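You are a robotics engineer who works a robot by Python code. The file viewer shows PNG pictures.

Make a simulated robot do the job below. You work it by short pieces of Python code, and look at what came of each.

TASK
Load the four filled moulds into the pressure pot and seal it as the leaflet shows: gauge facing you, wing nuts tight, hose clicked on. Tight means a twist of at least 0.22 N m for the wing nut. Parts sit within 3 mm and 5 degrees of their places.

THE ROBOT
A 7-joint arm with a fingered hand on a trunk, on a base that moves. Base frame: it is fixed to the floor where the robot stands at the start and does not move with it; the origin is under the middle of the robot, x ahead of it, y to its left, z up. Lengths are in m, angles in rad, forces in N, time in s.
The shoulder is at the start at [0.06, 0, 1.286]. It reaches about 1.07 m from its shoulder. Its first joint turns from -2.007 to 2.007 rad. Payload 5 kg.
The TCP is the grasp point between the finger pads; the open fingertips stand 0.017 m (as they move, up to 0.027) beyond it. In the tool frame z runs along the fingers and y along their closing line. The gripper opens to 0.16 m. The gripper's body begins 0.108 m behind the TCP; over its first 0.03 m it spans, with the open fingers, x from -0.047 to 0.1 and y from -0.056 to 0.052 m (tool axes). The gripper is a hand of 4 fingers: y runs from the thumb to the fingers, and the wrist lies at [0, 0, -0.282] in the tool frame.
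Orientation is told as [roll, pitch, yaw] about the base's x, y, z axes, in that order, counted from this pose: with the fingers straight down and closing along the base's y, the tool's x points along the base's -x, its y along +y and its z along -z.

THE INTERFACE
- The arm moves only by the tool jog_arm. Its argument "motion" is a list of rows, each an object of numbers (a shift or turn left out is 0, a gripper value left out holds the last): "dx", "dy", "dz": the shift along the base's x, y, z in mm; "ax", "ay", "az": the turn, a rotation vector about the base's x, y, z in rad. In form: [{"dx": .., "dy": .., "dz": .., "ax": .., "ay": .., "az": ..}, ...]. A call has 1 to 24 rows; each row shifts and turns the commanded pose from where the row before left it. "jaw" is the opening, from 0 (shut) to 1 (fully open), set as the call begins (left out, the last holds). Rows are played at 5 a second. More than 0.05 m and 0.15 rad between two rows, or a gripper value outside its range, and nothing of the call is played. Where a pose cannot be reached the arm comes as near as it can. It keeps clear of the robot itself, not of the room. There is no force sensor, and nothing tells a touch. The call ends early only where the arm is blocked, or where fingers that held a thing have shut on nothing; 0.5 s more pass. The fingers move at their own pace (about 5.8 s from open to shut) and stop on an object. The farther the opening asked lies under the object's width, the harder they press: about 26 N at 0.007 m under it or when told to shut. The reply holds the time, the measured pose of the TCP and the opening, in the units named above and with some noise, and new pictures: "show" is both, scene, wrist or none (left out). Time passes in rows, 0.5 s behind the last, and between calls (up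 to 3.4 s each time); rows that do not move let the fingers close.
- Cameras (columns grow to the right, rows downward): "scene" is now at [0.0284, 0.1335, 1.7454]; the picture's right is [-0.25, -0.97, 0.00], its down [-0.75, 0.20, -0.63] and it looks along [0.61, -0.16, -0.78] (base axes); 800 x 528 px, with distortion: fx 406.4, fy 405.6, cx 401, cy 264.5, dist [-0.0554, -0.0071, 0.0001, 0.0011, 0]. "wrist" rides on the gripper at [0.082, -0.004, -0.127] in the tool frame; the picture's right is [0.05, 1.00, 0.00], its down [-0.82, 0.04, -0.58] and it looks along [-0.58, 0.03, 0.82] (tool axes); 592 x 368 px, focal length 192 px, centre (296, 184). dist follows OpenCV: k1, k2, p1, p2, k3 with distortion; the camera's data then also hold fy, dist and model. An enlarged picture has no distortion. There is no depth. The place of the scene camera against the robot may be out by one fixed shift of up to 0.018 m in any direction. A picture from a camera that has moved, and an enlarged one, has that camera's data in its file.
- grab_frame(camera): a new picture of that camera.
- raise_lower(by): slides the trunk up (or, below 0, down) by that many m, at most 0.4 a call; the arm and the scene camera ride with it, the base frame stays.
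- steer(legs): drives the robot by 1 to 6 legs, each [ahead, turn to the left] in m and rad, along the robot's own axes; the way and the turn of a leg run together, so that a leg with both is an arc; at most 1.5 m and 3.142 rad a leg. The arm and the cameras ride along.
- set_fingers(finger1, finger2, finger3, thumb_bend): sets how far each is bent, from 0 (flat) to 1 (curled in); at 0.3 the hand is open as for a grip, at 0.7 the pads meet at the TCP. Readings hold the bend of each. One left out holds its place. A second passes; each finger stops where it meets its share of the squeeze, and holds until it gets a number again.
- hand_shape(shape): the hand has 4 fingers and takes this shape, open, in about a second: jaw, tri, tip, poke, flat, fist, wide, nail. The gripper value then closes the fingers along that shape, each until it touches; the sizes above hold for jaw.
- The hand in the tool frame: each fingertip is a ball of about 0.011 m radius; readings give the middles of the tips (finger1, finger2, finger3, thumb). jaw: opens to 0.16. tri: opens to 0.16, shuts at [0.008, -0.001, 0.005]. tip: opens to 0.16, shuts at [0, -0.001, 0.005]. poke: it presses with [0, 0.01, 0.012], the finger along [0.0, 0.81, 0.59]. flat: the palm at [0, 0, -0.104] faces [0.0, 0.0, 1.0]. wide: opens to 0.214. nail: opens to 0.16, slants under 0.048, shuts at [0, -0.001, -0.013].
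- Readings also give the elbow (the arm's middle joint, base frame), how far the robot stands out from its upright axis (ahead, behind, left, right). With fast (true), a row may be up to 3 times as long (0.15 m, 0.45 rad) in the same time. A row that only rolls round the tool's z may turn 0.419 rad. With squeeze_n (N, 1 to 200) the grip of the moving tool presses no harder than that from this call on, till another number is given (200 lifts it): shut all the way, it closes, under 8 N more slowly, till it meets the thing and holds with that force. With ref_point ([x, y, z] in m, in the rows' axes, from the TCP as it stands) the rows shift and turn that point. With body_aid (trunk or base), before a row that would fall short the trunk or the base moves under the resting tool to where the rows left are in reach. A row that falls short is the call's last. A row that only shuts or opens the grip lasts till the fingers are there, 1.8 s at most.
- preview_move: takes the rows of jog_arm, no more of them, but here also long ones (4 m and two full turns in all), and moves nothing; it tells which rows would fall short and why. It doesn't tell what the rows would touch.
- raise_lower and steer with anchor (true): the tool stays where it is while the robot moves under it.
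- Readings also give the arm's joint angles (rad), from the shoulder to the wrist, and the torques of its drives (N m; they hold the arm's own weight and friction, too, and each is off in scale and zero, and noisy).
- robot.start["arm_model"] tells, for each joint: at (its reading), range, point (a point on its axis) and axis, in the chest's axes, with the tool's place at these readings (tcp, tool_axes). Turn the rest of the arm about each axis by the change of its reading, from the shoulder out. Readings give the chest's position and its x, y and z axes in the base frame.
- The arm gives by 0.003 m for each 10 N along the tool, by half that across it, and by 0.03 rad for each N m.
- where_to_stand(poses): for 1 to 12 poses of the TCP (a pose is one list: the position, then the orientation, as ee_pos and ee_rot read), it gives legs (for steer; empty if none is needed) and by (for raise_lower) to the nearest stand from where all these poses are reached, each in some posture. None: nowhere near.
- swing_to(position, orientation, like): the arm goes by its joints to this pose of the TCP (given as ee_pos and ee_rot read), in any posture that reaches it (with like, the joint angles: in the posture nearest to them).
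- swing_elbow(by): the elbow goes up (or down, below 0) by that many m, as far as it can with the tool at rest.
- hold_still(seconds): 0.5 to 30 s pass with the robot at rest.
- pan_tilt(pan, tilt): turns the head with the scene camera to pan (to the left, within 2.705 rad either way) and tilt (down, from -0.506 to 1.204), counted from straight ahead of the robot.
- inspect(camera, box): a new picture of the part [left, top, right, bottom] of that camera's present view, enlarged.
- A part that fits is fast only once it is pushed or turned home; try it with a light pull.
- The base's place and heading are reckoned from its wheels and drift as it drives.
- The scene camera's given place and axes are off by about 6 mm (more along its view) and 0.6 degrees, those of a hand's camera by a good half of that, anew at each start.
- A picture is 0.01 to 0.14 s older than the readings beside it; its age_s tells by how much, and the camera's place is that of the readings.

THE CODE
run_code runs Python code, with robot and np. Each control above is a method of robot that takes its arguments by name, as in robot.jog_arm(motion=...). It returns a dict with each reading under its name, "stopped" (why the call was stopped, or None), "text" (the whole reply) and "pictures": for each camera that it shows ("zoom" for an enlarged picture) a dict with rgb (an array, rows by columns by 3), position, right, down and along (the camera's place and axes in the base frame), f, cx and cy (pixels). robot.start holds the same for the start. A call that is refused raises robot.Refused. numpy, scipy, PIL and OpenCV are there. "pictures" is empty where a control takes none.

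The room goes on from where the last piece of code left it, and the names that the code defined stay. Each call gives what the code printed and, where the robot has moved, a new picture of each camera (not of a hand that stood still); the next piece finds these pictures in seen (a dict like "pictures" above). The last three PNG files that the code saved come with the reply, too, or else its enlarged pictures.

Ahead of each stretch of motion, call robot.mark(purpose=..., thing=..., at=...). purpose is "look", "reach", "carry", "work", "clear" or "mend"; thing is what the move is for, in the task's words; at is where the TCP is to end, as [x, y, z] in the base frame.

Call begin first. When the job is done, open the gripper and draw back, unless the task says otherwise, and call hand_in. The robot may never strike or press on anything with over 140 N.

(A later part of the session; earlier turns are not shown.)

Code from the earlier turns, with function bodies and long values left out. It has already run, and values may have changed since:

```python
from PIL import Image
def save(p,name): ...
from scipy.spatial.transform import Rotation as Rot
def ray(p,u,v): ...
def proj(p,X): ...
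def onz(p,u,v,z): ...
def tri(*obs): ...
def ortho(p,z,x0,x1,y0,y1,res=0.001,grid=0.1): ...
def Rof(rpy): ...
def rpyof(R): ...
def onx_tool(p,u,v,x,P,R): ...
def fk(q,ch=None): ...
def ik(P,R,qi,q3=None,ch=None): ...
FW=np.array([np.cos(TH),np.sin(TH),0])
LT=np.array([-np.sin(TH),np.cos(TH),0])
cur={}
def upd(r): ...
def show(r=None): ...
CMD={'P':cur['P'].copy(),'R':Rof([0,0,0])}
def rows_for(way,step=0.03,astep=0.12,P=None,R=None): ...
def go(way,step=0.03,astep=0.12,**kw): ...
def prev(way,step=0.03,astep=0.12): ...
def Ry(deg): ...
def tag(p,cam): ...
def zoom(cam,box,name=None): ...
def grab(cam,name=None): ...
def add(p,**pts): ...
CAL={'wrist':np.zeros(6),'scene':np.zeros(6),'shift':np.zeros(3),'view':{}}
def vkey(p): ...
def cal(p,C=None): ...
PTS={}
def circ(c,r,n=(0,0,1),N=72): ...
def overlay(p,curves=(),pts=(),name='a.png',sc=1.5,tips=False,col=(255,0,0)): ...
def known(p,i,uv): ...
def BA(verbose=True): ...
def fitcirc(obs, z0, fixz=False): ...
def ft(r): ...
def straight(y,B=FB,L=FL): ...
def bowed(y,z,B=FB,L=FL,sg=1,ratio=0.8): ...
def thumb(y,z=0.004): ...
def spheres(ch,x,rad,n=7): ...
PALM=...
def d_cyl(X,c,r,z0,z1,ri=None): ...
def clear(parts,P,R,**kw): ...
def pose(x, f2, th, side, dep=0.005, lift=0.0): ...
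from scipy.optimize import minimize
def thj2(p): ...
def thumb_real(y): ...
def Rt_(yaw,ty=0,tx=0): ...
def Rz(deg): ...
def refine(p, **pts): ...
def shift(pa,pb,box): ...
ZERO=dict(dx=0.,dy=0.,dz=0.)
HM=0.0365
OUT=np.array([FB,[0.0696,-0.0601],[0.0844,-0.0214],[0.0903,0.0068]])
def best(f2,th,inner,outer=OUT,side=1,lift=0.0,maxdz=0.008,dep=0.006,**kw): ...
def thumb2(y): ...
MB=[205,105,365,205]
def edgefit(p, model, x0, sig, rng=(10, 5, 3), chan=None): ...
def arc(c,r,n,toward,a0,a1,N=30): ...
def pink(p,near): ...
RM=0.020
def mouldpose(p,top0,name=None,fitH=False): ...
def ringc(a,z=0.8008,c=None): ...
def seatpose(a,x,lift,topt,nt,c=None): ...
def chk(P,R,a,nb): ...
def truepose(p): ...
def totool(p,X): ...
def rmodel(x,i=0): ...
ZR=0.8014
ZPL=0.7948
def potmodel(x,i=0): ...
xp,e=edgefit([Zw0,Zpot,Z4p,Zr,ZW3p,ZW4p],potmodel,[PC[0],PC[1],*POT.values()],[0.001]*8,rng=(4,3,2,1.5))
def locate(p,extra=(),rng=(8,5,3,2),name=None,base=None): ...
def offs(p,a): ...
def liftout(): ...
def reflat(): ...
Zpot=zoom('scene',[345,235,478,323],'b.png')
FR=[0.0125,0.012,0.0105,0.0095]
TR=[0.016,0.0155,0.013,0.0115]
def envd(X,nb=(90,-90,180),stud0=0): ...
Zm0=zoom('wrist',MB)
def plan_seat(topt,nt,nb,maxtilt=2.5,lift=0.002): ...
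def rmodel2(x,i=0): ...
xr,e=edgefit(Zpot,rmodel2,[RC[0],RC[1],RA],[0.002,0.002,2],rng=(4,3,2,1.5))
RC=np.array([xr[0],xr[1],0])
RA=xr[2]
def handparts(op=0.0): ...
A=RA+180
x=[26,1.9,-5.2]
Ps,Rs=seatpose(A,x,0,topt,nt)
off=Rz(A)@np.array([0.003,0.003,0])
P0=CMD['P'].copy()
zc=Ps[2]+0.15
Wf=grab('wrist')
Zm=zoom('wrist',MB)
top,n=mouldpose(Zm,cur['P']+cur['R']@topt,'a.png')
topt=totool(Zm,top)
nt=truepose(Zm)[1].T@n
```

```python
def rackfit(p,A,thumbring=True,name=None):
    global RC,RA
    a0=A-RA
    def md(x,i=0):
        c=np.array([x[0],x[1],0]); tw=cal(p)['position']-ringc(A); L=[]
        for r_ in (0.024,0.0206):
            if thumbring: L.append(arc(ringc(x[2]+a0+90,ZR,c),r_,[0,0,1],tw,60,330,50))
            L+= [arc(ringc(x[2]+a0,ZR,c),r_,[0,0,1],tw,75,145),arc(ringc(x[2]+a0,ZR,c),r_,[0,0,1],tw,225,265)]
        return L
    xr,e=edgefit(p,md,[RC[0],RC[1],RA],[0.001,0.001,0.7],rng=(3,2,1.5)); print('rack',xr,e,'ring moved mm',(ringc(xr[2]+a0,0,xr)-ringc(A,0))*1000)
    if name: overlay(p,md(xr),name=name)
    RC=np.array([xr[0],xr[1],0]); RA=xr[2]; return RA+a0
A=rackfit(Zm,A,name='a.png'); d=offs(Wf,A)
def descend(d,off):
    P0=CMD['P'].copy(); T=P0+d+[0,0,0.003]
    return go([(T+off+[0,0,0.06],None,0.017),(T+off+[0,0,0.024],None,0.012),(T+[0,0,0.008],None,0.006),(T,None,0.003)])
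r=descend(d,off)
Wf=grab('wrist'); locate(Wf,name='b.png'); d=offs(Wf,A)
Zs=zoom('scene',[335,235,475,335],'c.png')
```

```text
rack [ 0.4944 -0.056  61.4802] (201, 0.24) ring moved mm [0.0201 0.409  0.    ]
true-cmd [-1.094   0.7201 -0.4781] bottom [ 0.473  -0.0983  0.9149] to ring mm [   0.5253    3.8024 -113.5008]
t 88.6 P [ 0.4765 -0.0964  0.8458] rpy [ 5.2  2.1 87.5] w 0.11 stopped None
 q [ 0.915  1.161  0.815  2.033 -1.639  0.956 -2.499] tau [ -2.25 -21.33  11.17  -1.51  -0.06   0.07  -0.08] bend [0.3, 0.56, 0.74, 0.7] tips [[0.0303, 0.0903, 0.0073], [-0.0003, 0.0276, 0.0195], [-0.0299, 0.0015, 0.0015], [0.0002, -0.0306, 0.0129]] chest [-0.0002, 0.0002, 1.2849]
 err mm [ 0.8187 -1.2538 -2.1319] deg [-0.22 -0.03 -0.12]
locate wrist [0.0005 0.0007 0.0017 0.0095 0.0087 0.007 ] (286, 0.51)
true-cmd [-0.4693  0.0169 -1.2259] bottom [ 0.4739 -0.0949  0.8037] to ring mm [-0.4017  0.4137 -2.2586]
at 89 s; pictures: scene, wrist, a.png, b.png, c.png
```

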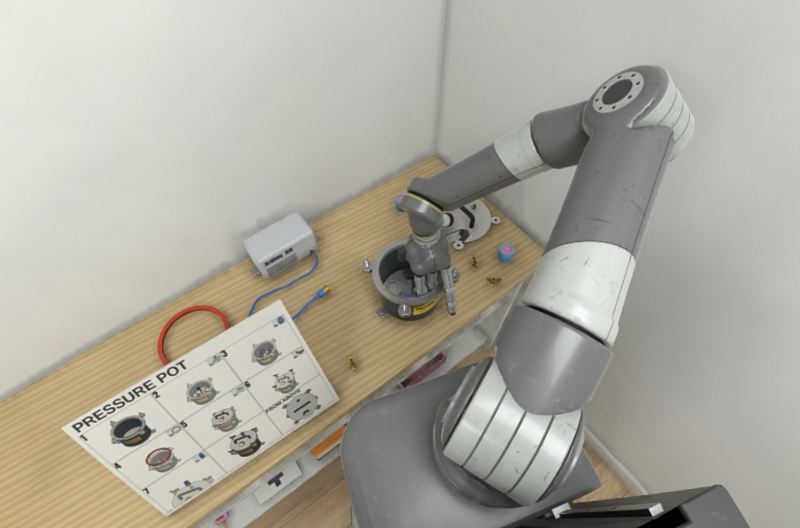

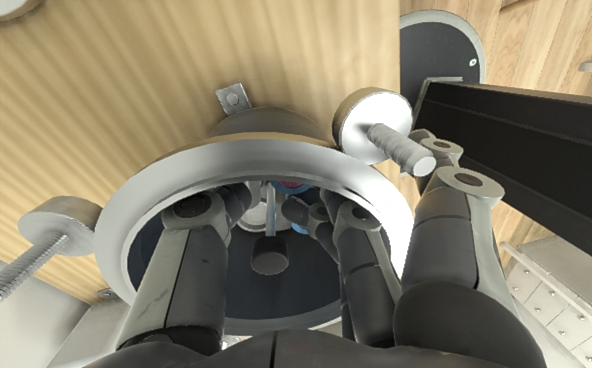

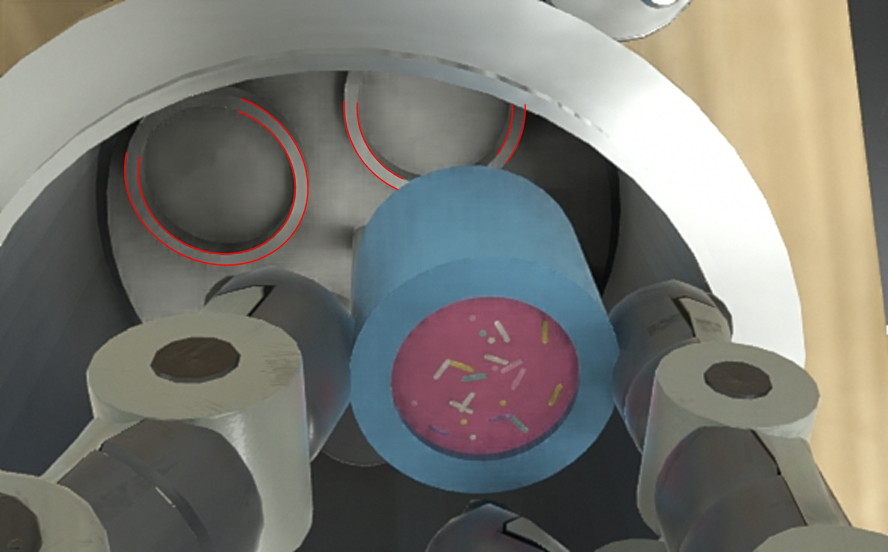

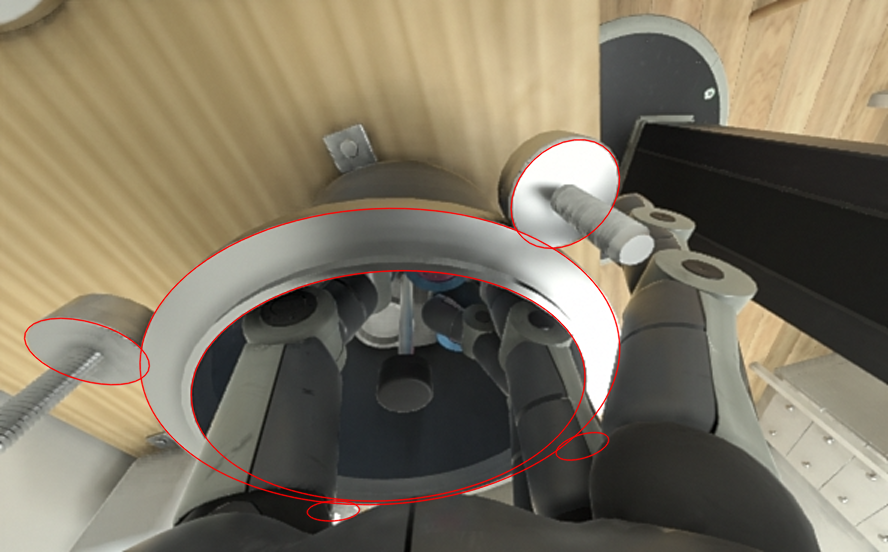

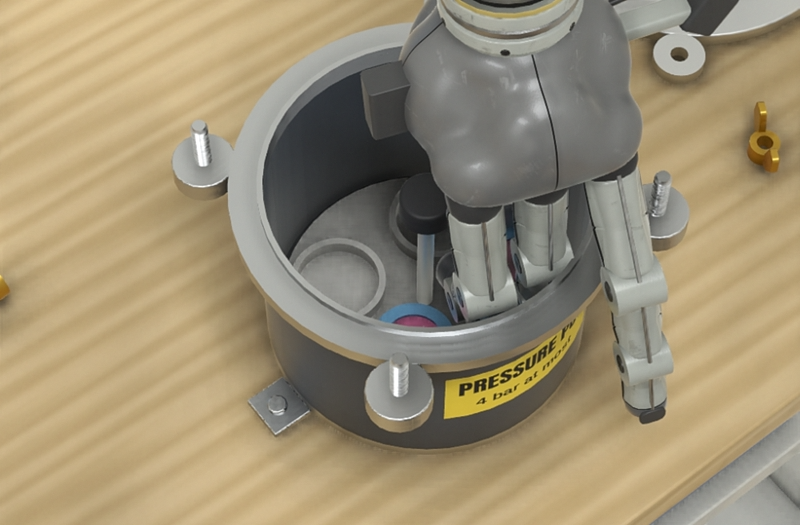

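```python
def locate(p,extra=(),rng=(8,5,3,2),name=None,base=None,sr=0.0004):
    ps=p if isinstance(p,list) else [p]; p=ps[0]
    k=vkey(p); CAL['view'][k]=np.zeros(6)
    piv=p['P'] if p['cam']=='wrist' else cal(p)['position']
    curves=(potmodel(xp) if base is None else list(base))
    def model(v,i=0):
        Q=Rot.from_rotvec(v[3:]).as_matrix(); return [(c-v[:3]-piv)@Q+piv for c in (curves if i==0 else extra)]
    v,e=edgefit(p,model,np.zeros(6),[0.0007]*3+[sr]*3,rng=rng)
    if len(ps)>1:
        v0=v.copy(); v0[3:]=0; v,e=edgefit(ps,model,v0,[0.0007]*3+[sr]*3,rng=(6,4,2))
    CAL['view'][k]=v; print('locate',p['cam'],v,e)
    if name: overlay(ps[-1],list(curves)+list(extra),name=name,sc=1.5)
def rackextra(p,A):
    o=cal(p)['position']; c=RC.copy(); tw=(o-c)*[1,1,0]; tw/=np.linalg.norm(tw); s=np.cross([0,0,1],tw); zz=np.linspace(0.80,0.86,25)
    return [arc(c+[0,0,0.8885],0.013,[0,0,1],tw,90,270,30)]+[c+sg*0.004*s+np.outer(zz,[0,0,1]) for sg in (1,-1)]
locate(Wf); d=offs(Wf,A)
Zk=zoom('wrist',[190,175,360,281])
locate([Wf,Zk],rackextra(Zk,A),name='a.png'); d=offs(Wf,A)
```

```text
locate wrist [0.0009 0.0004 0.0009 0.0024 0.0001 0.0045] (270, 0.32)
true-cmd [-0.0661 -0.2604 -1.9769] bottom [ 0.4747 -0.0955  0.8029] to ring mm [-1.1745  0.9943 -1.4979]
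locate wrist [0.0007 0.0004 0.0012 0.0038 0.0036 0.0058] (336, 0.44)
true-cmd [-0.2406 -0.2569 -1.6758] bottom [ 0.4744 -0.0955  0.8032] to ring mm [-0.8523  0.9303 -1.8023]
at 89 s; pictures: a.png
```

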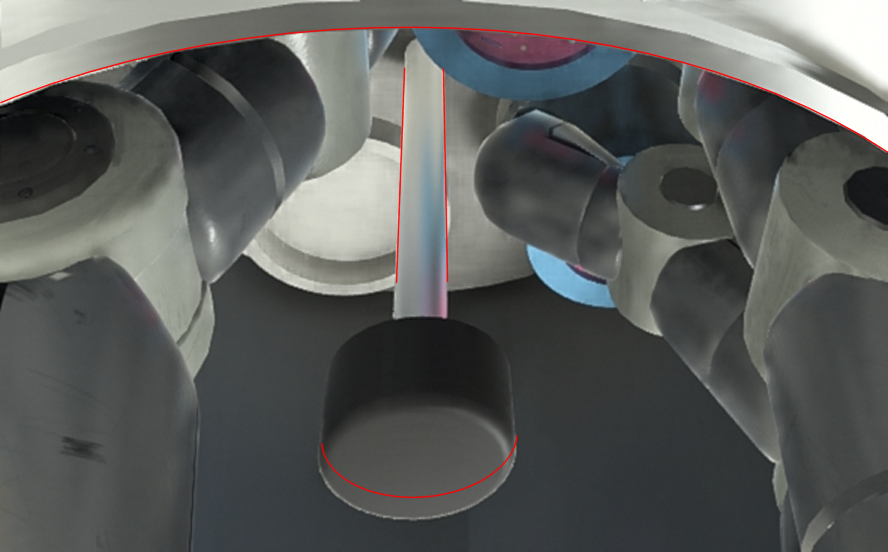

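```python
Zpot2=zoom('scene',[345,235,478,323]); locate(Zpot2)
print('stud',shift(Zpot,Zpot2,(100,130,175,230)),'knob',shift(Zpot,Zpot2,(355,235,410,290)),'ring',shift(Zpot,Zpot2,(262,268,350,325)))
def md(x,i=0):
    c=np.array([x[0],x[1],0]); 
    if i==0:
        tw=cal(Zpot2)['position']-c; return [arc(ringc(x[2]+a,ZR,c),r_,[0,0,1],tw,*ab) for r_ in (0.024,0.0206) for a,ab in ((0,(40,220)),(270,(-90,-30)))]
    tw=cal(Zk)['position']-c; return [arc(ringc(x[2],ZR,c),r_,[0,0,1],tw,*ab) for r_ in (0.024,0.0206) for ab in ((100,190),(-20,5))]
xr,e=edgefit([Zpot2],md,[RC[0],RC[1],RA],[0.002,0.002,1],rng=(8,5,3,2)); print(xr,e,RC,RA)
overlay(Zpot2,md(xr,0),name='a.png'); overlay(Zk,md(xr,1)+[circ([xr[0],xr[1],0.8894],0.013)],name='b.png')
```

```text
locate scene [ 0.0003  0.0001  0.0001  0.0002 -0.     -0.0001] (297, 0.25)
stud (array([-0.1188, -0.6568], dtype=float32), 0.86) knob (array([-1.6065, -1.2671], dtype=float32), 0.57) ring (array([-1.2658, -1.0438], dtype=float32), 0.95)
[ 0.495  -0.0559 61.739 ] (117, 0.04) [ 0.4944 -0.056   0.    ] 61.4801865077067
at 89 s; pictures: a.png, b.png
```

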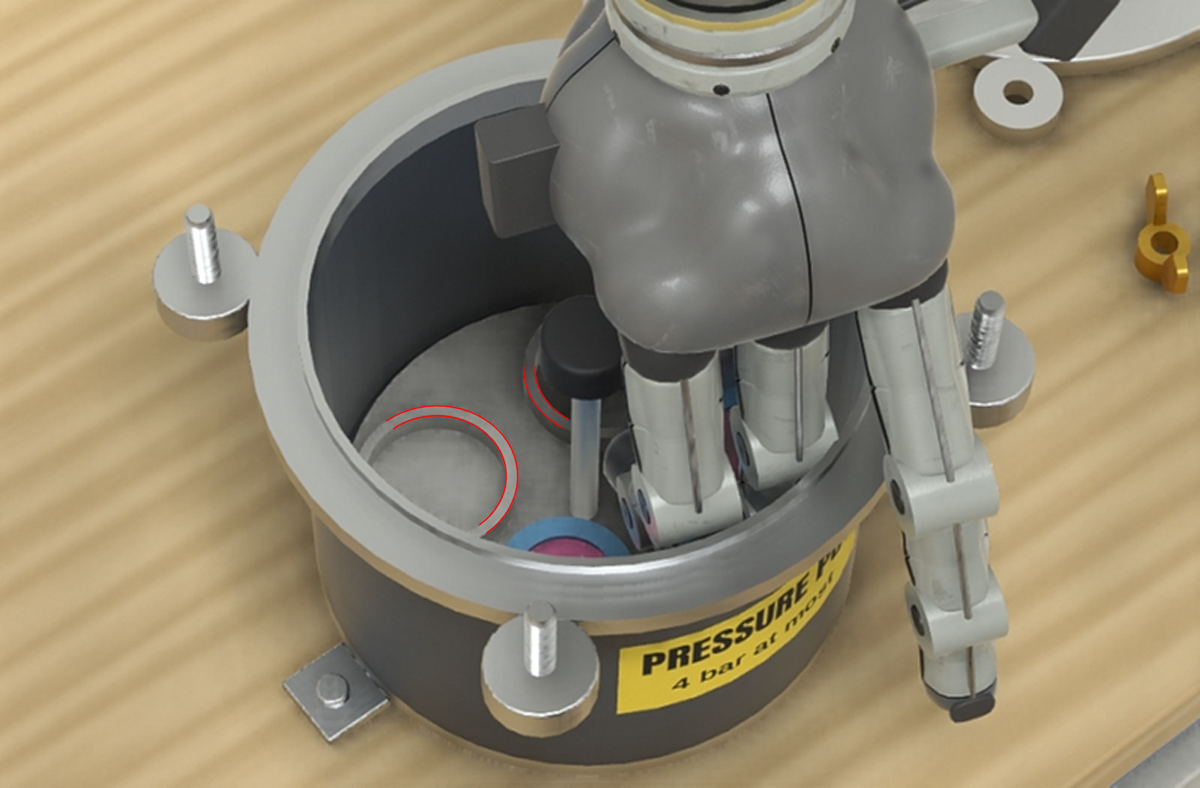

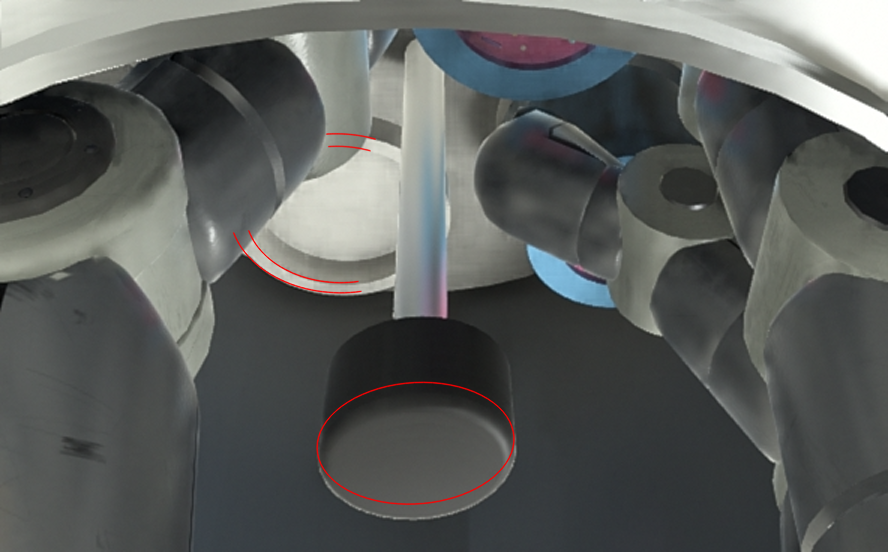

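```python
RC=np.array([0.4948,-0.0559,0]); RA=61.6; A=RA+180
Zm2=zoom('wrist',MB,'a.png')
P0=CMD['P']+[-0.0003,0.0012,0]
r=go([(P0,None),(P0+[0,0,-0.0005],None),(P0+[0,0,-0.006],None,0.0019)])
Wf=grab('wrist'); locate(Wf); d=offs(Wf,A)
Zm3=zoom('wrist',MB,'b.png')
```

```text
t 90.0 P [ 0.4757 -0.0948  0.8415] rpy [ 5.2  2.1 87.5] w 0.11 stopped None
 q [ 0.908  1.168  0.806  2.03  -1.646  0.949 -2.487] tau [ -2.73 -20.49  10.38  -0.99   0.01   0.09  -0.07] bend [0.3, 0.56, 0.74, 0.7] tips [[0.0303, 0.0903, 0.0073], [-0.0003, 0.0276, 0.0195], [-0.0299, 0.0015, 0.0015], [0.0002, -0.0306, 0.0129]] chest [-0.0002, 0.0001, 1.2849]
 err mm [ 0.3187 -0.8538 -0.4319] deg [-0.22 -0.03 -0.12]
locate wrist [ 0.0002 -0.0004  0.0008  0.0001  0.0002  0.007 ] (252, 0.27)
true-cmd [ 0.0565 -0.4485 -0.3154] bottom [ 0.4746 -0.0946  0.7986] to ring mm [-0.6076  0.1872  2.8413]
at 90 s; pictures: scene, wrist, a.png, b.png
```

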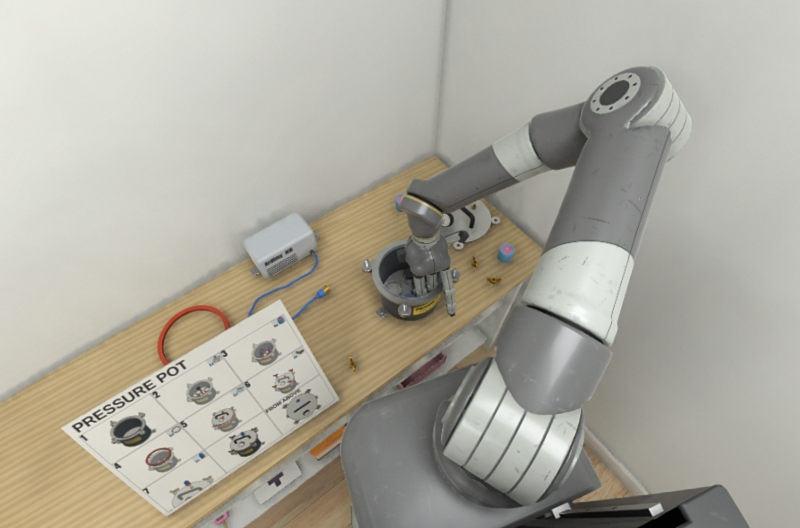

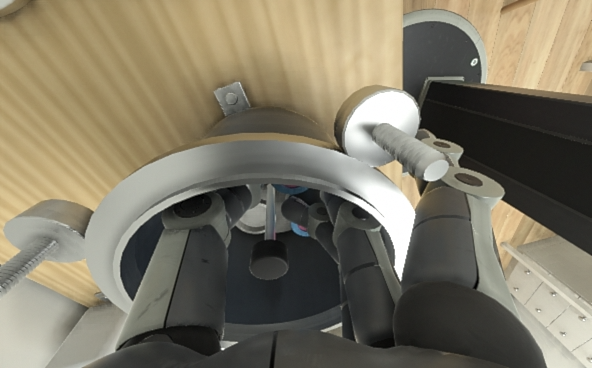

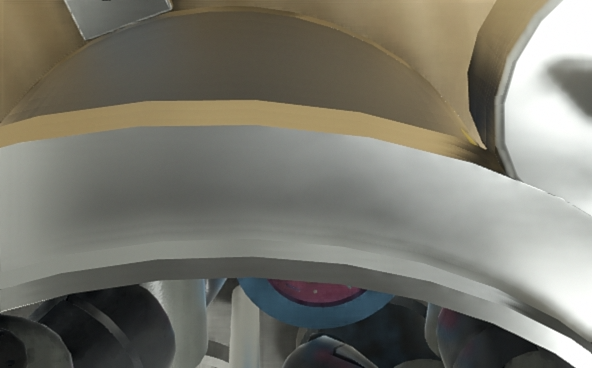

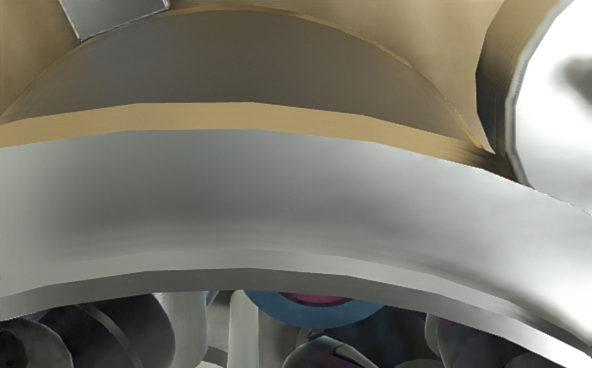

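```python
r=go([(CMD['P']+[0,0,-0.0028],None,0.0015)],squeeze_n=1.5)
robot.mark(purpose='clear',thing='mould',at=(CMD['P']+[0,0,0.135]).tolist())
ft(robot.set_fingers(thumb_bend=0.3))
assert cur['fingertips'][1][1]-cur['fingertips'][3][1]>0.063
def liftout():
    P0=CMD['P'].copy(); ex=CMD['R'][:,0]*[1,1,0]; ey=CMD['R'][:,1]*[1,1,0]
    return go([(P0+0.001*ey+[0,0,0.003],None),(P0+0.001*ey+0.002*ex+[0,0,0.015],None,0.012),(P0-0.001*ey+0.004*ex+[0,0,0.028],None,0.014),(P0-0.001*ey+0.004*ex+[0,0,0.075],None,0.025),(P0+0.003*ex+[0,0,0.135],None,0.03)])
r=liftout()
Zw=zoom('wrist',[170,70,370,195],'a.png'); Wf=grab('wrist'); locate(Wf)
top,n=mouldpose(Zw,ringc(A,ZPL+HM)); print(ringc(A,ZPL+HM))
```

```text
t 90.8 P [ 0.4761 -0.0945  0.8381] rpy [ 5.2  2.1 87.5] w 0.1107 stopped None
 q [ 0.904  1.173  0.801  2.026 -1.651  0.946 -2.485] tau [ -3.09 -20.94  10.01  -1.24   0.14   0.06  -0.12] bend [0.3, 0.56, 0.74, 0.7] tips [[0.0303, 0.0903, 0.0073], [-0.0003, 0.0276, 0.0195], [-0.0299, 0.0015, 0.0015], [-0.0003, -0.0314, 0.0142]] chest [-0.0004, 0.0002, 1.2849]
 err mm [ 0.7187 -0.5538 -1.0319] deg [-0.22 -0.03 -0.12]
92.1 fingers 0.1184 [0.3, 0.56, 0.74, 0.68] [[0.0303, 0.0903, 0.0073], [0.0005, 0.0268, 0.0203], [-0.0299, 0.0015, 0.0015], [-0.0002, -0.0402, 0.0142]] None
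t 94.4 P [ 0.4736 -0.0968  0.9741] rpy [ 5.2  2.1 87.4] w 0.1345 stopped None
 q [ 1.063  0.934  1.045  2.122 -1.424  1.108 -2.695] tau [ -2.7  -18.02  10.58  -3.75   0.04   0.21  -0.09] bend [0.3, 0.57, 0.74, 0.65] tips [[0.0303, 0.0903, 0.0073], [0.0, 0.0251, 0.0202], [-0.0299, 0.0015, 0.0015], [0.0, -0.0567, 0.0136]] chest [0.0006, -0.0011, 1.2869]
 err mm [-1.6592  0.1421 -0.0319] deg [-0.22 -0.03 -0.23]
locate wrist [ 0.0011  0.001   0.0004  0.      0.     -0.    ] (336, 0.27)
mould top [ 0.4759 -0.094   0.8286] tilt deg [ 2.5 -9. ] H 0.0365 (70, 0.44) tool [-0.008  -0.015   0.1451] [ 0.1887  0.0383 -0.9813]
[ 0.474  -0.0944  0.8313]
at 94 s; pictures: scene, wrist, a.png
```

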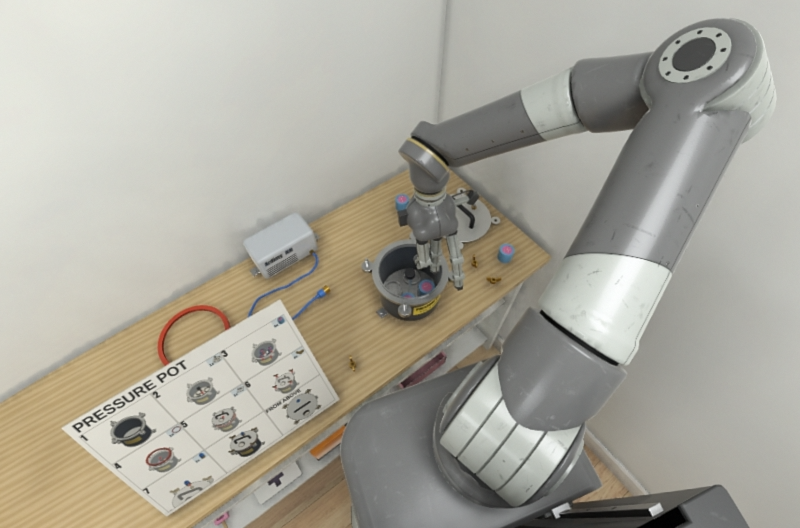

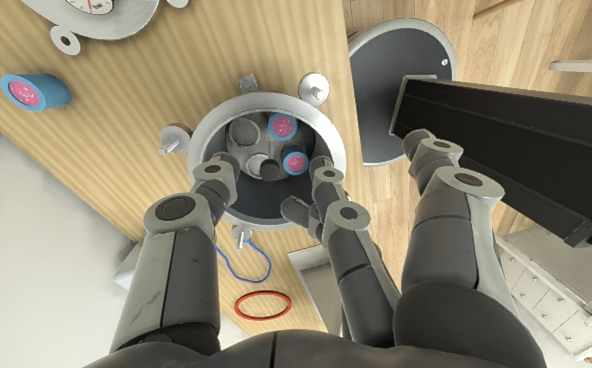

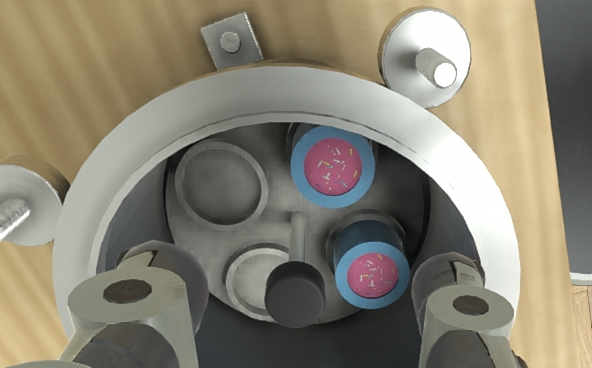

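```python
def armcheck(P,R,q3=None):
    q,e=ik(np.array(P),R,cur['q'],q3); pts=fk(q)[2]; print('ik',q.round(2),round(e,4),'elbow',pts[3],'lat',round(pts[3]@LT,3),'wrist lat',round(pts[5]@LT,3),'fwd',round(pts[5]@FW,3))
Rg=Rt_(-50,2,-2); m=np.array([*PTS['M3'][:2],0.8204-0.0068]); MT=np.array([0,0.0251-0.0302,0.0165]); Pg=m-Rg@MT+[0,0,0.0008]
for q3 in (0.8,1.1): armcheck(Pg,Rg,q3)
robot.mark(purpose='reach',thing='mould',at=Pg.tolist())
ey=Rg[:,1]*[1,1,0]
r=go([((0.495,-0.22,0.985),Rt_(10,2,-3),0.03,0.145),(Pg+[0,0.015,0.11],Rt_(-42,2,-2),0.03,0.145),(Pg+0.003*ey+[0,0,0.04],Rg,0.02)],squeeze_n=5)
Zw=zoom('wrist',[190,60,390,185]); top,n=mouldpose(Zw,m+[0,0,0.007],'a.png',True); print(PTS['M3'])
Zpot=zoom('scene',[345,235,478,323],'b.png')
```

```text
ik [ 1.23  1.29  0.8   1.59 -1.39  0.96 -0.9 ] 0.0 elbow [ 0.214  -0.349   1.3666] lat -0.393 wrist lat -0.48 fwd 0.405
ik [ 1.39  1.52  1.1   1.59 -1.82  1.28 -0.91] 0.0 elbow [ 0.1634 -0.3759  1.2888] lat -0.406 wrist lat -0.48 fwd 0.405
t 99.1 P [ 0.5201 -0.341   0.8699] rpy [  2.2   1.9 -49.7] w 0.1747 stopped None
 q [ 1.171  1.154  0.714  1.618 -1.178  0.904 -0.974] tau [ -2.15 -26.09   9.84  -4.98   0.    -0.15  -0.09] bend [0.3, 0.57, 0.74, 0.25] tips [[0.0303, 0.0903, 0.0073], [0.0, 0.0251, 0.0202], [-0.0299, 0.0015, 0.0015], [0.0005, -0.0958, 0.0029]] chest [0.0003, -0.0011, 1.287]
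 err mm [ 0.229   0.0551 -1.1578] deg [ 0.07 -0.17  0.32]
mould top [ 0.5142 -0.3453  0.8208] tilt deg [0. 0.] H 0.0365 (97, 0.22) tool [-0.0009 -0.0097  0.0491] [ 0.034   0.038  -0.9987]
[ 0.5137 -0.3454  0.8204]
at 99 s; pictures: scene, wrist, a.png, b.png
```

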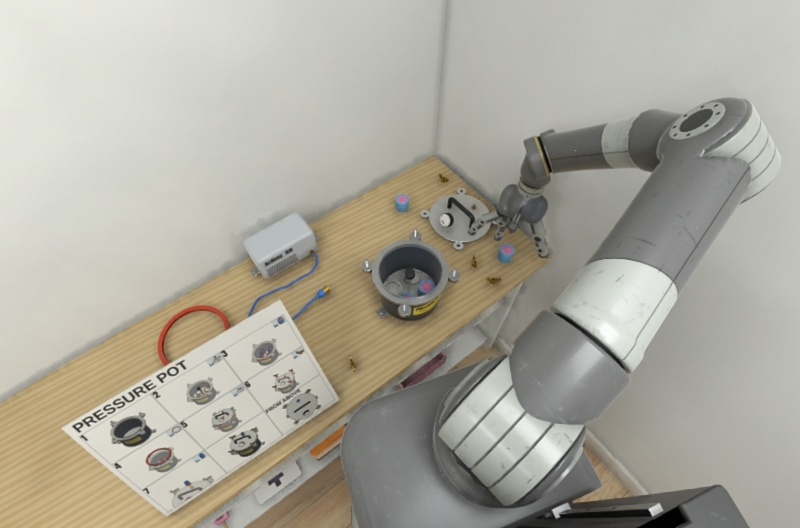

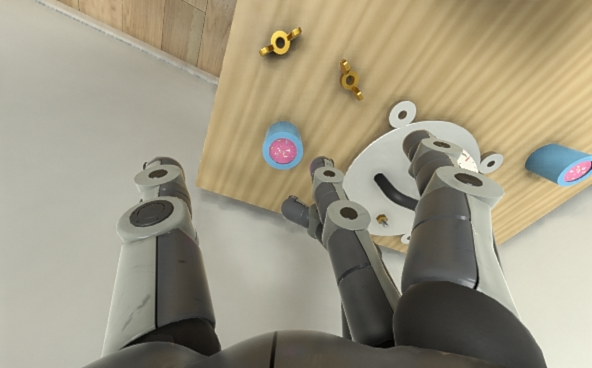

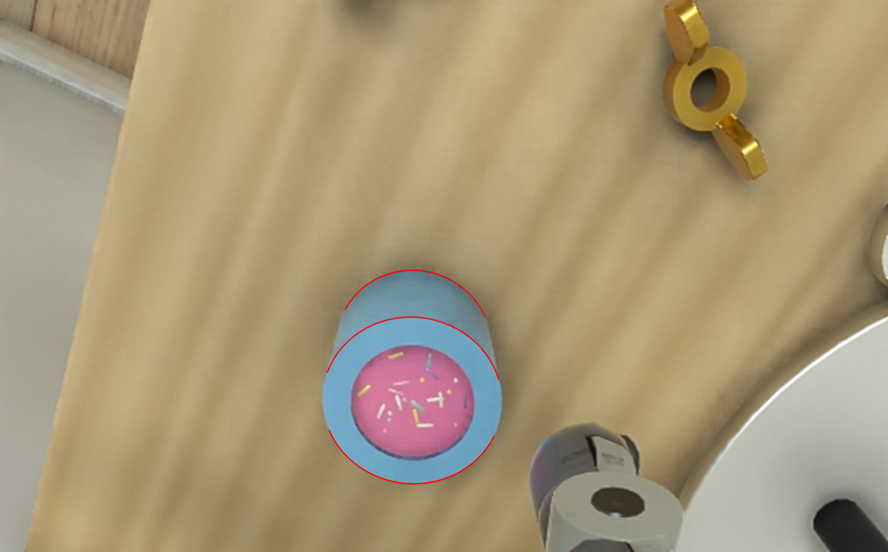

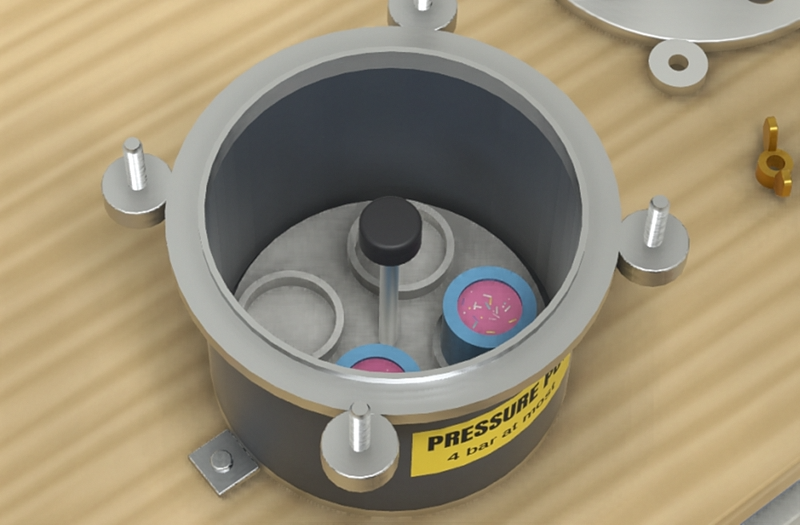

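```python
ZN23=zoom('wrist',[245,15,385,105]); ZlidA=zoom('wrist',[335,90,520,250])
def pinch_mould(Zw,top):
    y2=cur['fingertips'][1][1]; t=totool(Zw,top); Pg=CMD['P']+CMD['R']@(t-np.array([0.0003,y2-0.0302,0.0092])); ey=CMD['R'][:,1]*[1,1,0]
    go([(Pg+0.002*ey+[0,0,0.012],None,0.014),(Pg,None,0.005)],squeeze_n=5)
    Z=zoom('wrist',MB); tp,n=mouldpose(Z,top,None,True); t=totool(Z,tp)
    c=t-np.array([0.0003,y2-0.0297,0.0088]); print('corr',c); assert np.abs(c).max()<0.004
    ft(robot.set_fingers(thumb_bend=1.0))
    rows=[dict(zip(('dx','dy','dz'),(CMD['R']@c*500).tolist()))]*2+[ZERO]*8; upd(robot.jog_arm(motion=rows)); CMD['P']=CMD['P']+CMD['R']@c; show()
    Z=zoom('wrist',MB); tp,n=mouldpose(Z,tp,'a.png'); return totool(Z,tp),truepose(Z)[1].T@n
topt,nt=pinch_mould(Zw,top)
locate(Zpot); xr,e=edgefit(Zpot,lambda x,i=0:[c for j,c in enumerate(rmodel2(x)) if j%3!=1],[RC[0],RC[1],RA],[0.002,0.002,2],rng=(4,3,2,1.5)); print(xr,e); RC=np.array([xr[0],xr[1],0]); RA=xr[2]
x=plan_seat(topt,nt,(-90,180),lift=0.002)
```

```text
t 100.8 P [ 0.518  -0.3438  0.8307] rpy [  2.2   2.  -49.8] w 0.1747 stopped None
 q [ 1.147  1.22   0.668  1.583 -1.196  0.848 -0.951] tau [ -2.52 -26.84   9.94  -4.6   -0.02  -0.11  -0.03] bend [0.3, 0.57, 0.74, 0.31] tips [[0.0303, 0.0903, 0.0073], [0.0, 0.0251, 0.0202], [-0.0299, 0.0015, 0.0015], [0.0, -0.0979, 0.002]] chest [0.0005, -0.0013, 1.2869]
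 err mm [ 0.738  -0.8521 -0.3522] deg [ 0.15 -0.18  0.14]
mould top [ 0.5139 -0.3465  0.8207] tilt deg [0. 0.] H 0.0366 (98, 0.24) tool [-0.0002 -0.005   0.0101] [ 0.035   0.039  -0.9986]
corr [-0.0005 -0.0004  0.0013]
102.1 fingers 0.1564 [0.3, 0.57, 0.74, 0.32] [[0.0303, 0.0903, 0.0073], [0.0, 0.0251, 0.0202], [-0.0299, 0.0015, 0.0015], [-0.0006, -0.0786, 0.0096]] None
t 104.6 P [ 0.5194 -0.3439  0.8303] rpy [  2.2   2.  -49.8] w 0.1103 stopped None
 q [ 1.147  1.222  0.667  1.58  -1.196  0.848 -0.953] tau [ -3.21 -26.3   10.07  -4.62   0.08  -0.18  -0.11] bend [0.3, 0.55, 0.74, 0.7] tips [[0.0303, 0.0903, 0.0073], [-0.0005, 0.0276, 0.02], [-0.0299, 0.0015, 0.0015], [0.0005, -0.0305, 0.0126]] chest [0.0004, -0.0013, 1.2869]
mould top [ 0.5178 -0.3423  0.8216] tilt deg [2.3 1.7] H 0.0365 (99, 0.22) tool [ 0.0002 -0.0003  0.0083] [ 0.0318  0.0888 -0.9955]
locate scene [ 0.0003 -0.      0.0001  0.0001 -0.0001  0.    ] (383, 0.24)
[ 0.4958 -0.0558 62.1346] (111, 0.02)
phi,ty,tx [28.2  2.4 -5. ] tilt 0.6
0.002 [('in-wall', 2.4), ('in-flange', 2.9), ('f2-wall', 3.1), ('f2-flange', 3.7)]
0.02 [('f2-wall', 3.1), ('f2-flange', 3.6), ('in-wall', 3.8), ('in-flange', 6.2)]
0.035 [('f2-wall', 1.5), ('in-knob', 1.9), ('f2-flange', 2.0), ('tho-wall', 8.9)]
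0.045 [('in-knob', 1.5), ('f2-wall', 1.5), ('f2-flange', 2.0), ('in-post', 10.6)]
0.06 [('f2-wall', 1.5), ('f2-flange', 2.0), ('in-knob', 4.1), ('tho-wall', 14.4)]
at 105 s; pictures: scene, wrist, a.png
```

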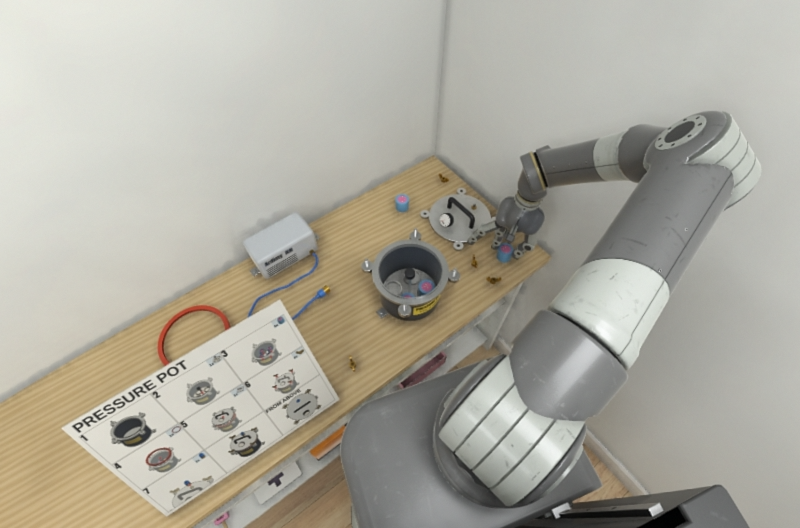

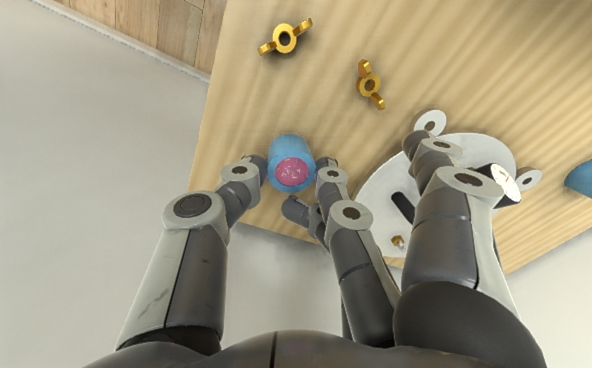

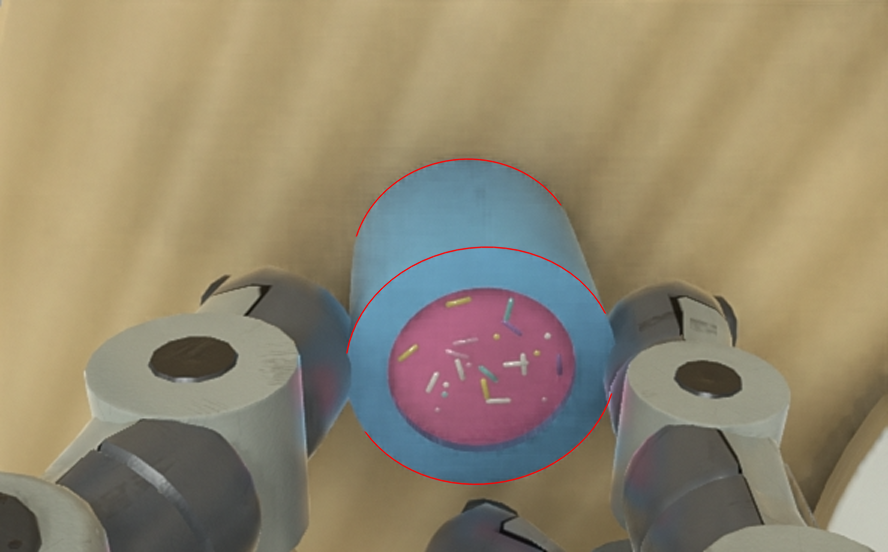

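```python
A=RA-90; x=[26,2.2,-5.0]
Ps,Rs=seatpose(A,x,0,topt,nt); off=Rz(A)@np.array([0.0025,0.003,0])
robot.mark(purpose='carry',thing='mould',at=Ps.tolist())
P0=CMD['P'].copy(); zc=Ps[2]+0.15
r=go([(P0+[0,0,0.012],None,0.006),(P0+[0,0.01,0.08],Rt_(-55,2,-5),0.024),((0.522,-0.28,zc),Rt_(-85,2,-5),0.026,0.14),((0.53,-0.17,zc),Rt_(-135,2,-5),0.03,0.147),(Ps+off+[0,0,0.135],Rs,0.03,0.145),(Ps+off+[0,0,0.12],None,0.01)])
Wf=grab('wrist'); locate(Wf); Zm=zoom('wrist',MB); Zs=zoom('scene',[335,215,495,325],'b.png')
top,n=mouldpose(Zm,cur['P']+cur['R']@topt); topt=totool(Zm,top); nt=truepose(Zm)[1].T@n
A=rackfit(Zm,A,name='a.png'); d=offs(Wf,A); print(off)
```

```text
t 109.7 P [ 0.536  -0.0755  0.9592] rpy [  5.2   2.2 178.3] w 0.1092 stopped None
 q [ 0.396  0.658  0.337  2.056 -0.792  0.572  1.904] tau [ -2.2  -22.06   3.81  -6.01  -0.16  -0.18  -0.11] bend [0.3, 0.55, 0.74, 0.7] tips [[0.0303, 0.0903, 0.0073], [-0.0004, 0.0308, 0.0202], [-0.0299, 0.0015, 0.0015], [-0.0003, -0.0302, 0.0125]] chest [0.0004, -0.0013, 1.2866]
 err mm [-1.3592 -1.0844 -0.3337] deg [-0.16  0.03  0.16]
locate wrist [ 0.0003  0.0003  0.0001  0.     -0.      0.0002] (336, 0.28)
mould top [ 0.5355 -0.0773  0.9524] tilt deg [-0.3 -0.5] H 0.0365 (97, 0.23) tool [0.0003 0.0014 0.0078] [ 0.0323  0.0992 -0.9945]
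rack [ 0.4954 -0.0561 62.0599] (219, 0.24) ring moved mm [-0.4702 -0.3554  0.    ]
true-cmd [-2.3461 -0.7925  0.4995] bottom [ 0.5358 -0.077   0.9159] to ring mm [  -1.6844    0.2863 -114.476 ]
[0.0036 0.0015 0.    ]
at 110 s; pictures: scene, wrist, b.png, a.png
```

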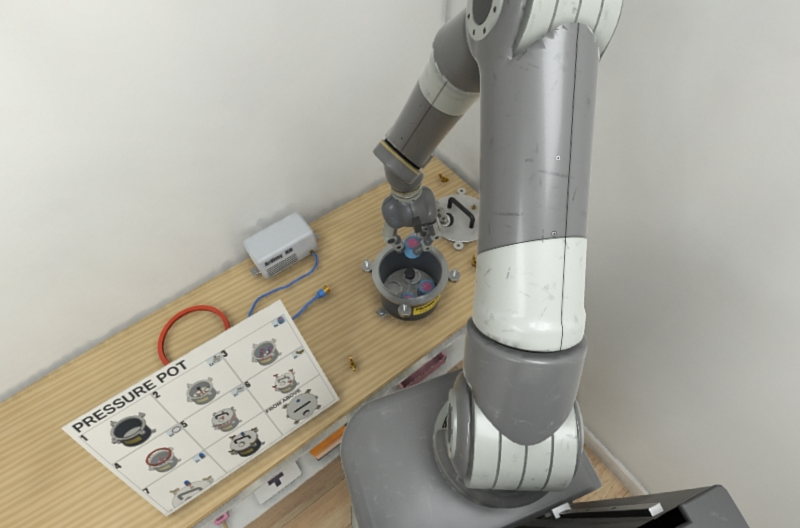

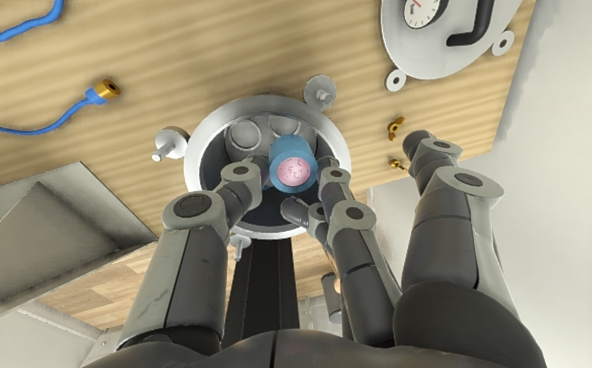

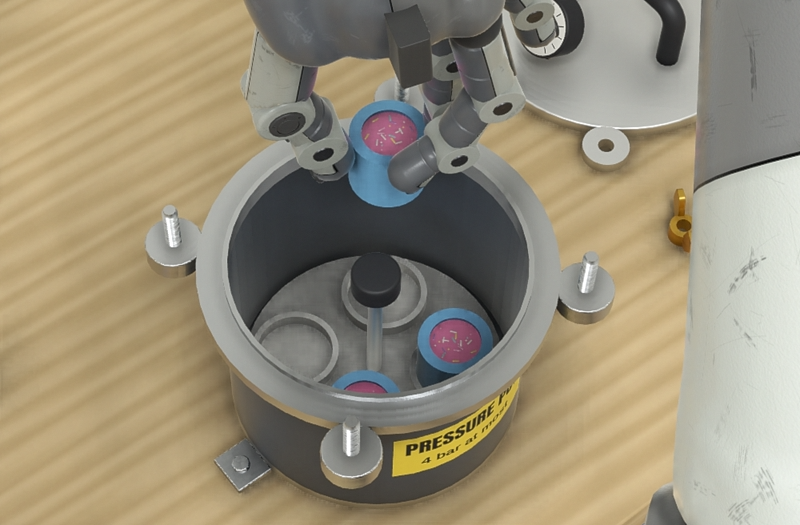

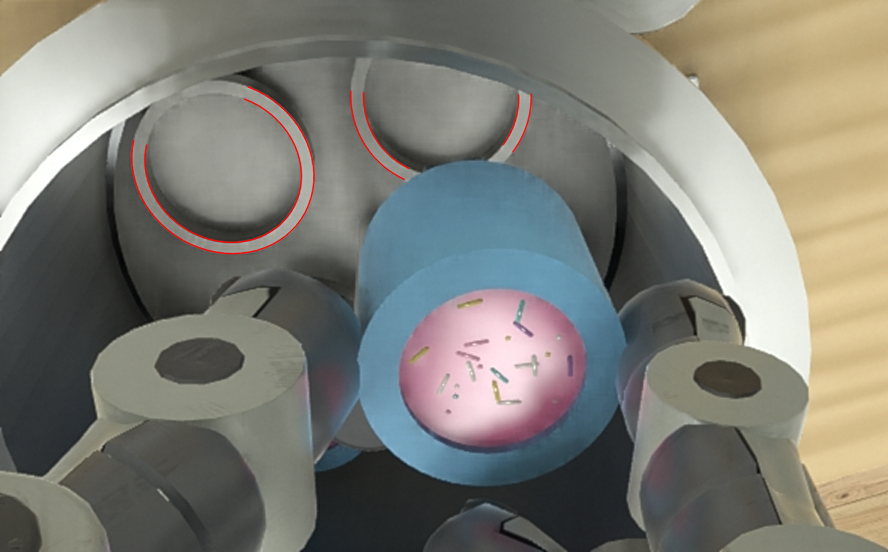

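```python
Zcp=zoom('wrist',[55,60,155,122]); ZlidB=zoom('wrist',[370,0,530,100])
r=descend(d+[-0.0008,0,0.0005],off)
Wf=grab('wrist'); locate(Wf); d=offs(Wf,A)
Zs=zoom('scene',[345,225,478,313]); locate(Zs); P_,R_=truepose(Wf)
overlay(Zs,[circ(P_+R_@topt,RM,R_@nt),circ(P_+R_@(topt-nt*HM),RM,R_@nt),circ(ringc(A),0.024),circ(ringc(A+90),0.024)],name='a.png')
Zm2=zoom('wrist',MB,'b.png'); print(shift(Zm,Zm2,(270,295,370,330)))
```

```text
t 112.6 P [ 0.5352 -0.0754  0.8478] rpy [  5.2   2.2 178.4] w 0.1092 stopped None
 q [ 0.251  0.906  0.162  1.979 -0.881  0.346  2.126] tau [ -3.31 -24.31   2.8   -4.15  -0.11  -0.12  -0.09] bend [0.3, 0.55, 0.74, 0.7] tips [[0.0303, 0.0903, 0.0073], [-0.0004, 0.0308, 0.0202], [-0.0299, 0.0015, 0.0015], [-0.0003, -0.0302, 0.0125]] chest [0.0002, 0.0001, 1.2874]
 err mm [ 0.3252 -1.2707 -0.7577] deg [-0.16 -0.03  0.22]
locate wrist [ 0.0005  0.0005  0.0006 -0.      0.0035  0.    ] (294, 0.43)
true-cmd [ 0.0269 -1.4952 -0.3552] bottom [ 0.5355 -0.0775  0.804 ] to ring mm [-1.4679  0.7797 -2.6468]
locate scene [ 0.0002  0.0001  0.0003  0.0001 -0.0001  0.0001] (286, 0.24)
(array([ 20, -20]), 0.68)
at 113 s; pictures: scene, wrist, a.png, b.png
```

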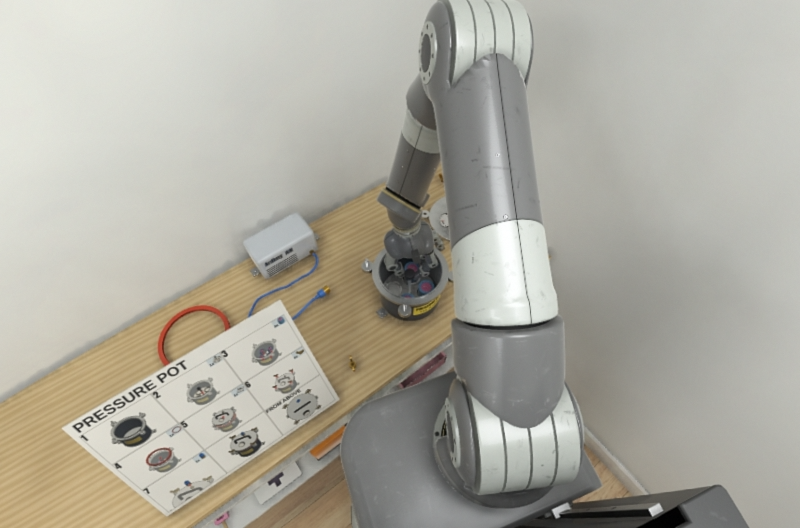

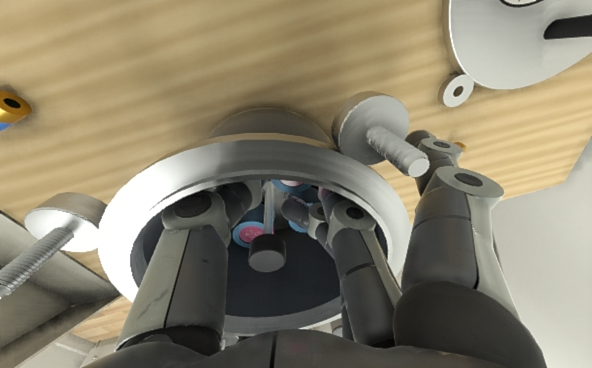

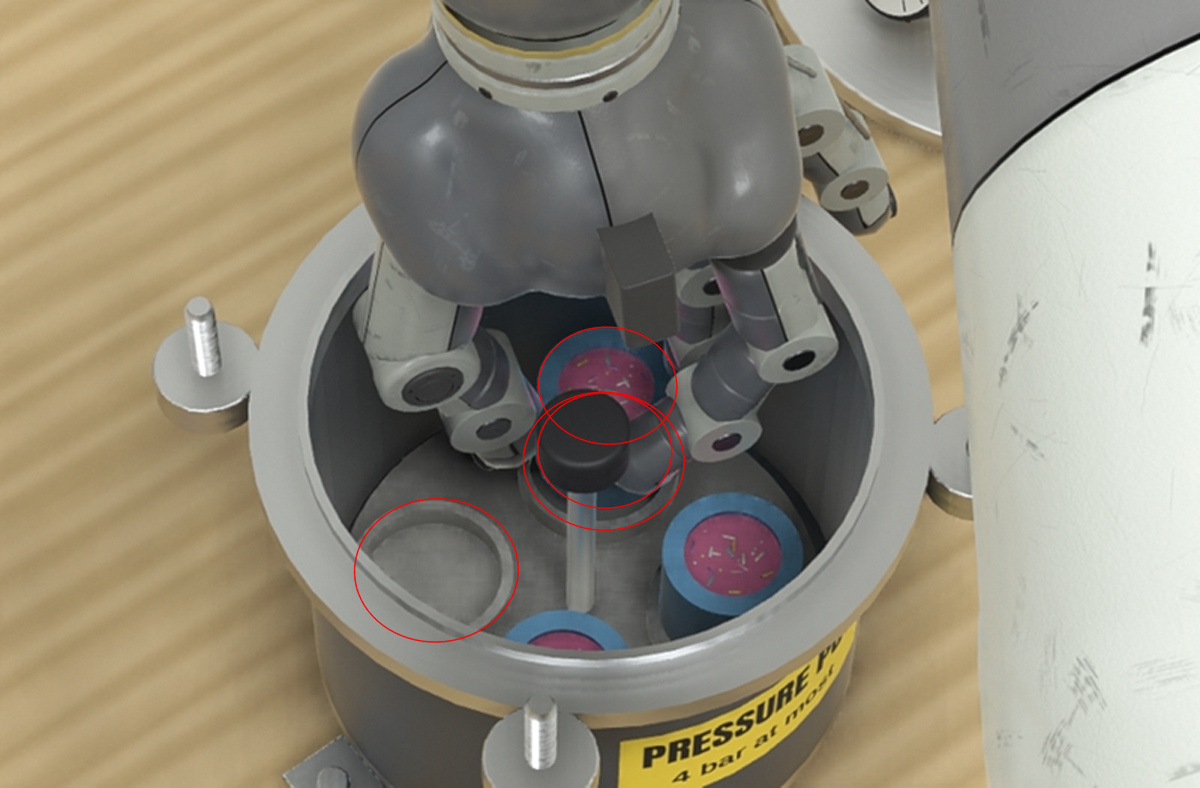

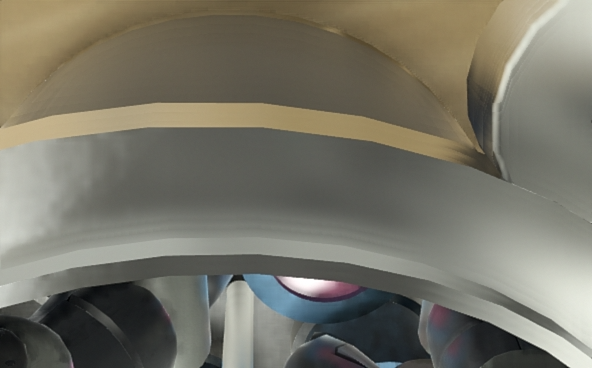

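```python
Zp3=zoom('scene',[345,235,478,323]); locate(Zp3)
print('stud',shift(Zpot,Zp3,(100,130,175,230)),'post',shift(Zpot,Zp3,(368,300,410,345)),'ring',shift(Zpot,Zp3,(262,268,350,325)),'m2',shift(Zpot,Zp3,(445,270,530,345)))
def md(x,i=0):
    c=np.array([x[0],x[1],0]); tw=cal(Zp3)['position']-c
    return [arc(ringc(x[2]+a,ZR,c),r_,[0,0,1],tw,*ab) for r_ in (0.024,0.0206) for a,ab in ((0,(40,220)),(270,(-85,-35)),(270,(-2,35)))]
xr,e=edgefit(Zp3,md,[RC[0],RC[1]+0.001,RA],[0.002,0.002,2],rng=(4,3,2,1.5)); print(xr,e,(ringc(xr[2]-90,0,xr)-ringc(A,0))*1000)
im=Zp3.copy(); overlay(Zp3,md(xr)+[circ(P_+R_@topt,RM,R_@nt),arc(P_+R_@(topt-nt*HM),RM,R_@nt,cal(Zp3)['position']-P_,-60,60)],name='a.png',sc=3)
Image.open('a.png').crop((650,400,1750,1150)).save('a.png')
```

```text
locate scene [ 0.0001  0.0002  0.0005  0.0001 -0.0001 -0.    ] (291, 0.24)
stud (array([0.1974, 0.7831], dtype=float32), 0.95) post (array([-2.2023,  2.0109], dtype=float32), 0.6) ring (array([-1.8096,  3.0197], dtype=float32), 0.87) m2 (array([-1.8143,  2.0635], dtype=float32), 0.83)
[ 0.4952 -0.0547 62.4519] (172, 0.21) [-0.0314  1.6933  0.    ]
at 113 s; pictures: a.png
```

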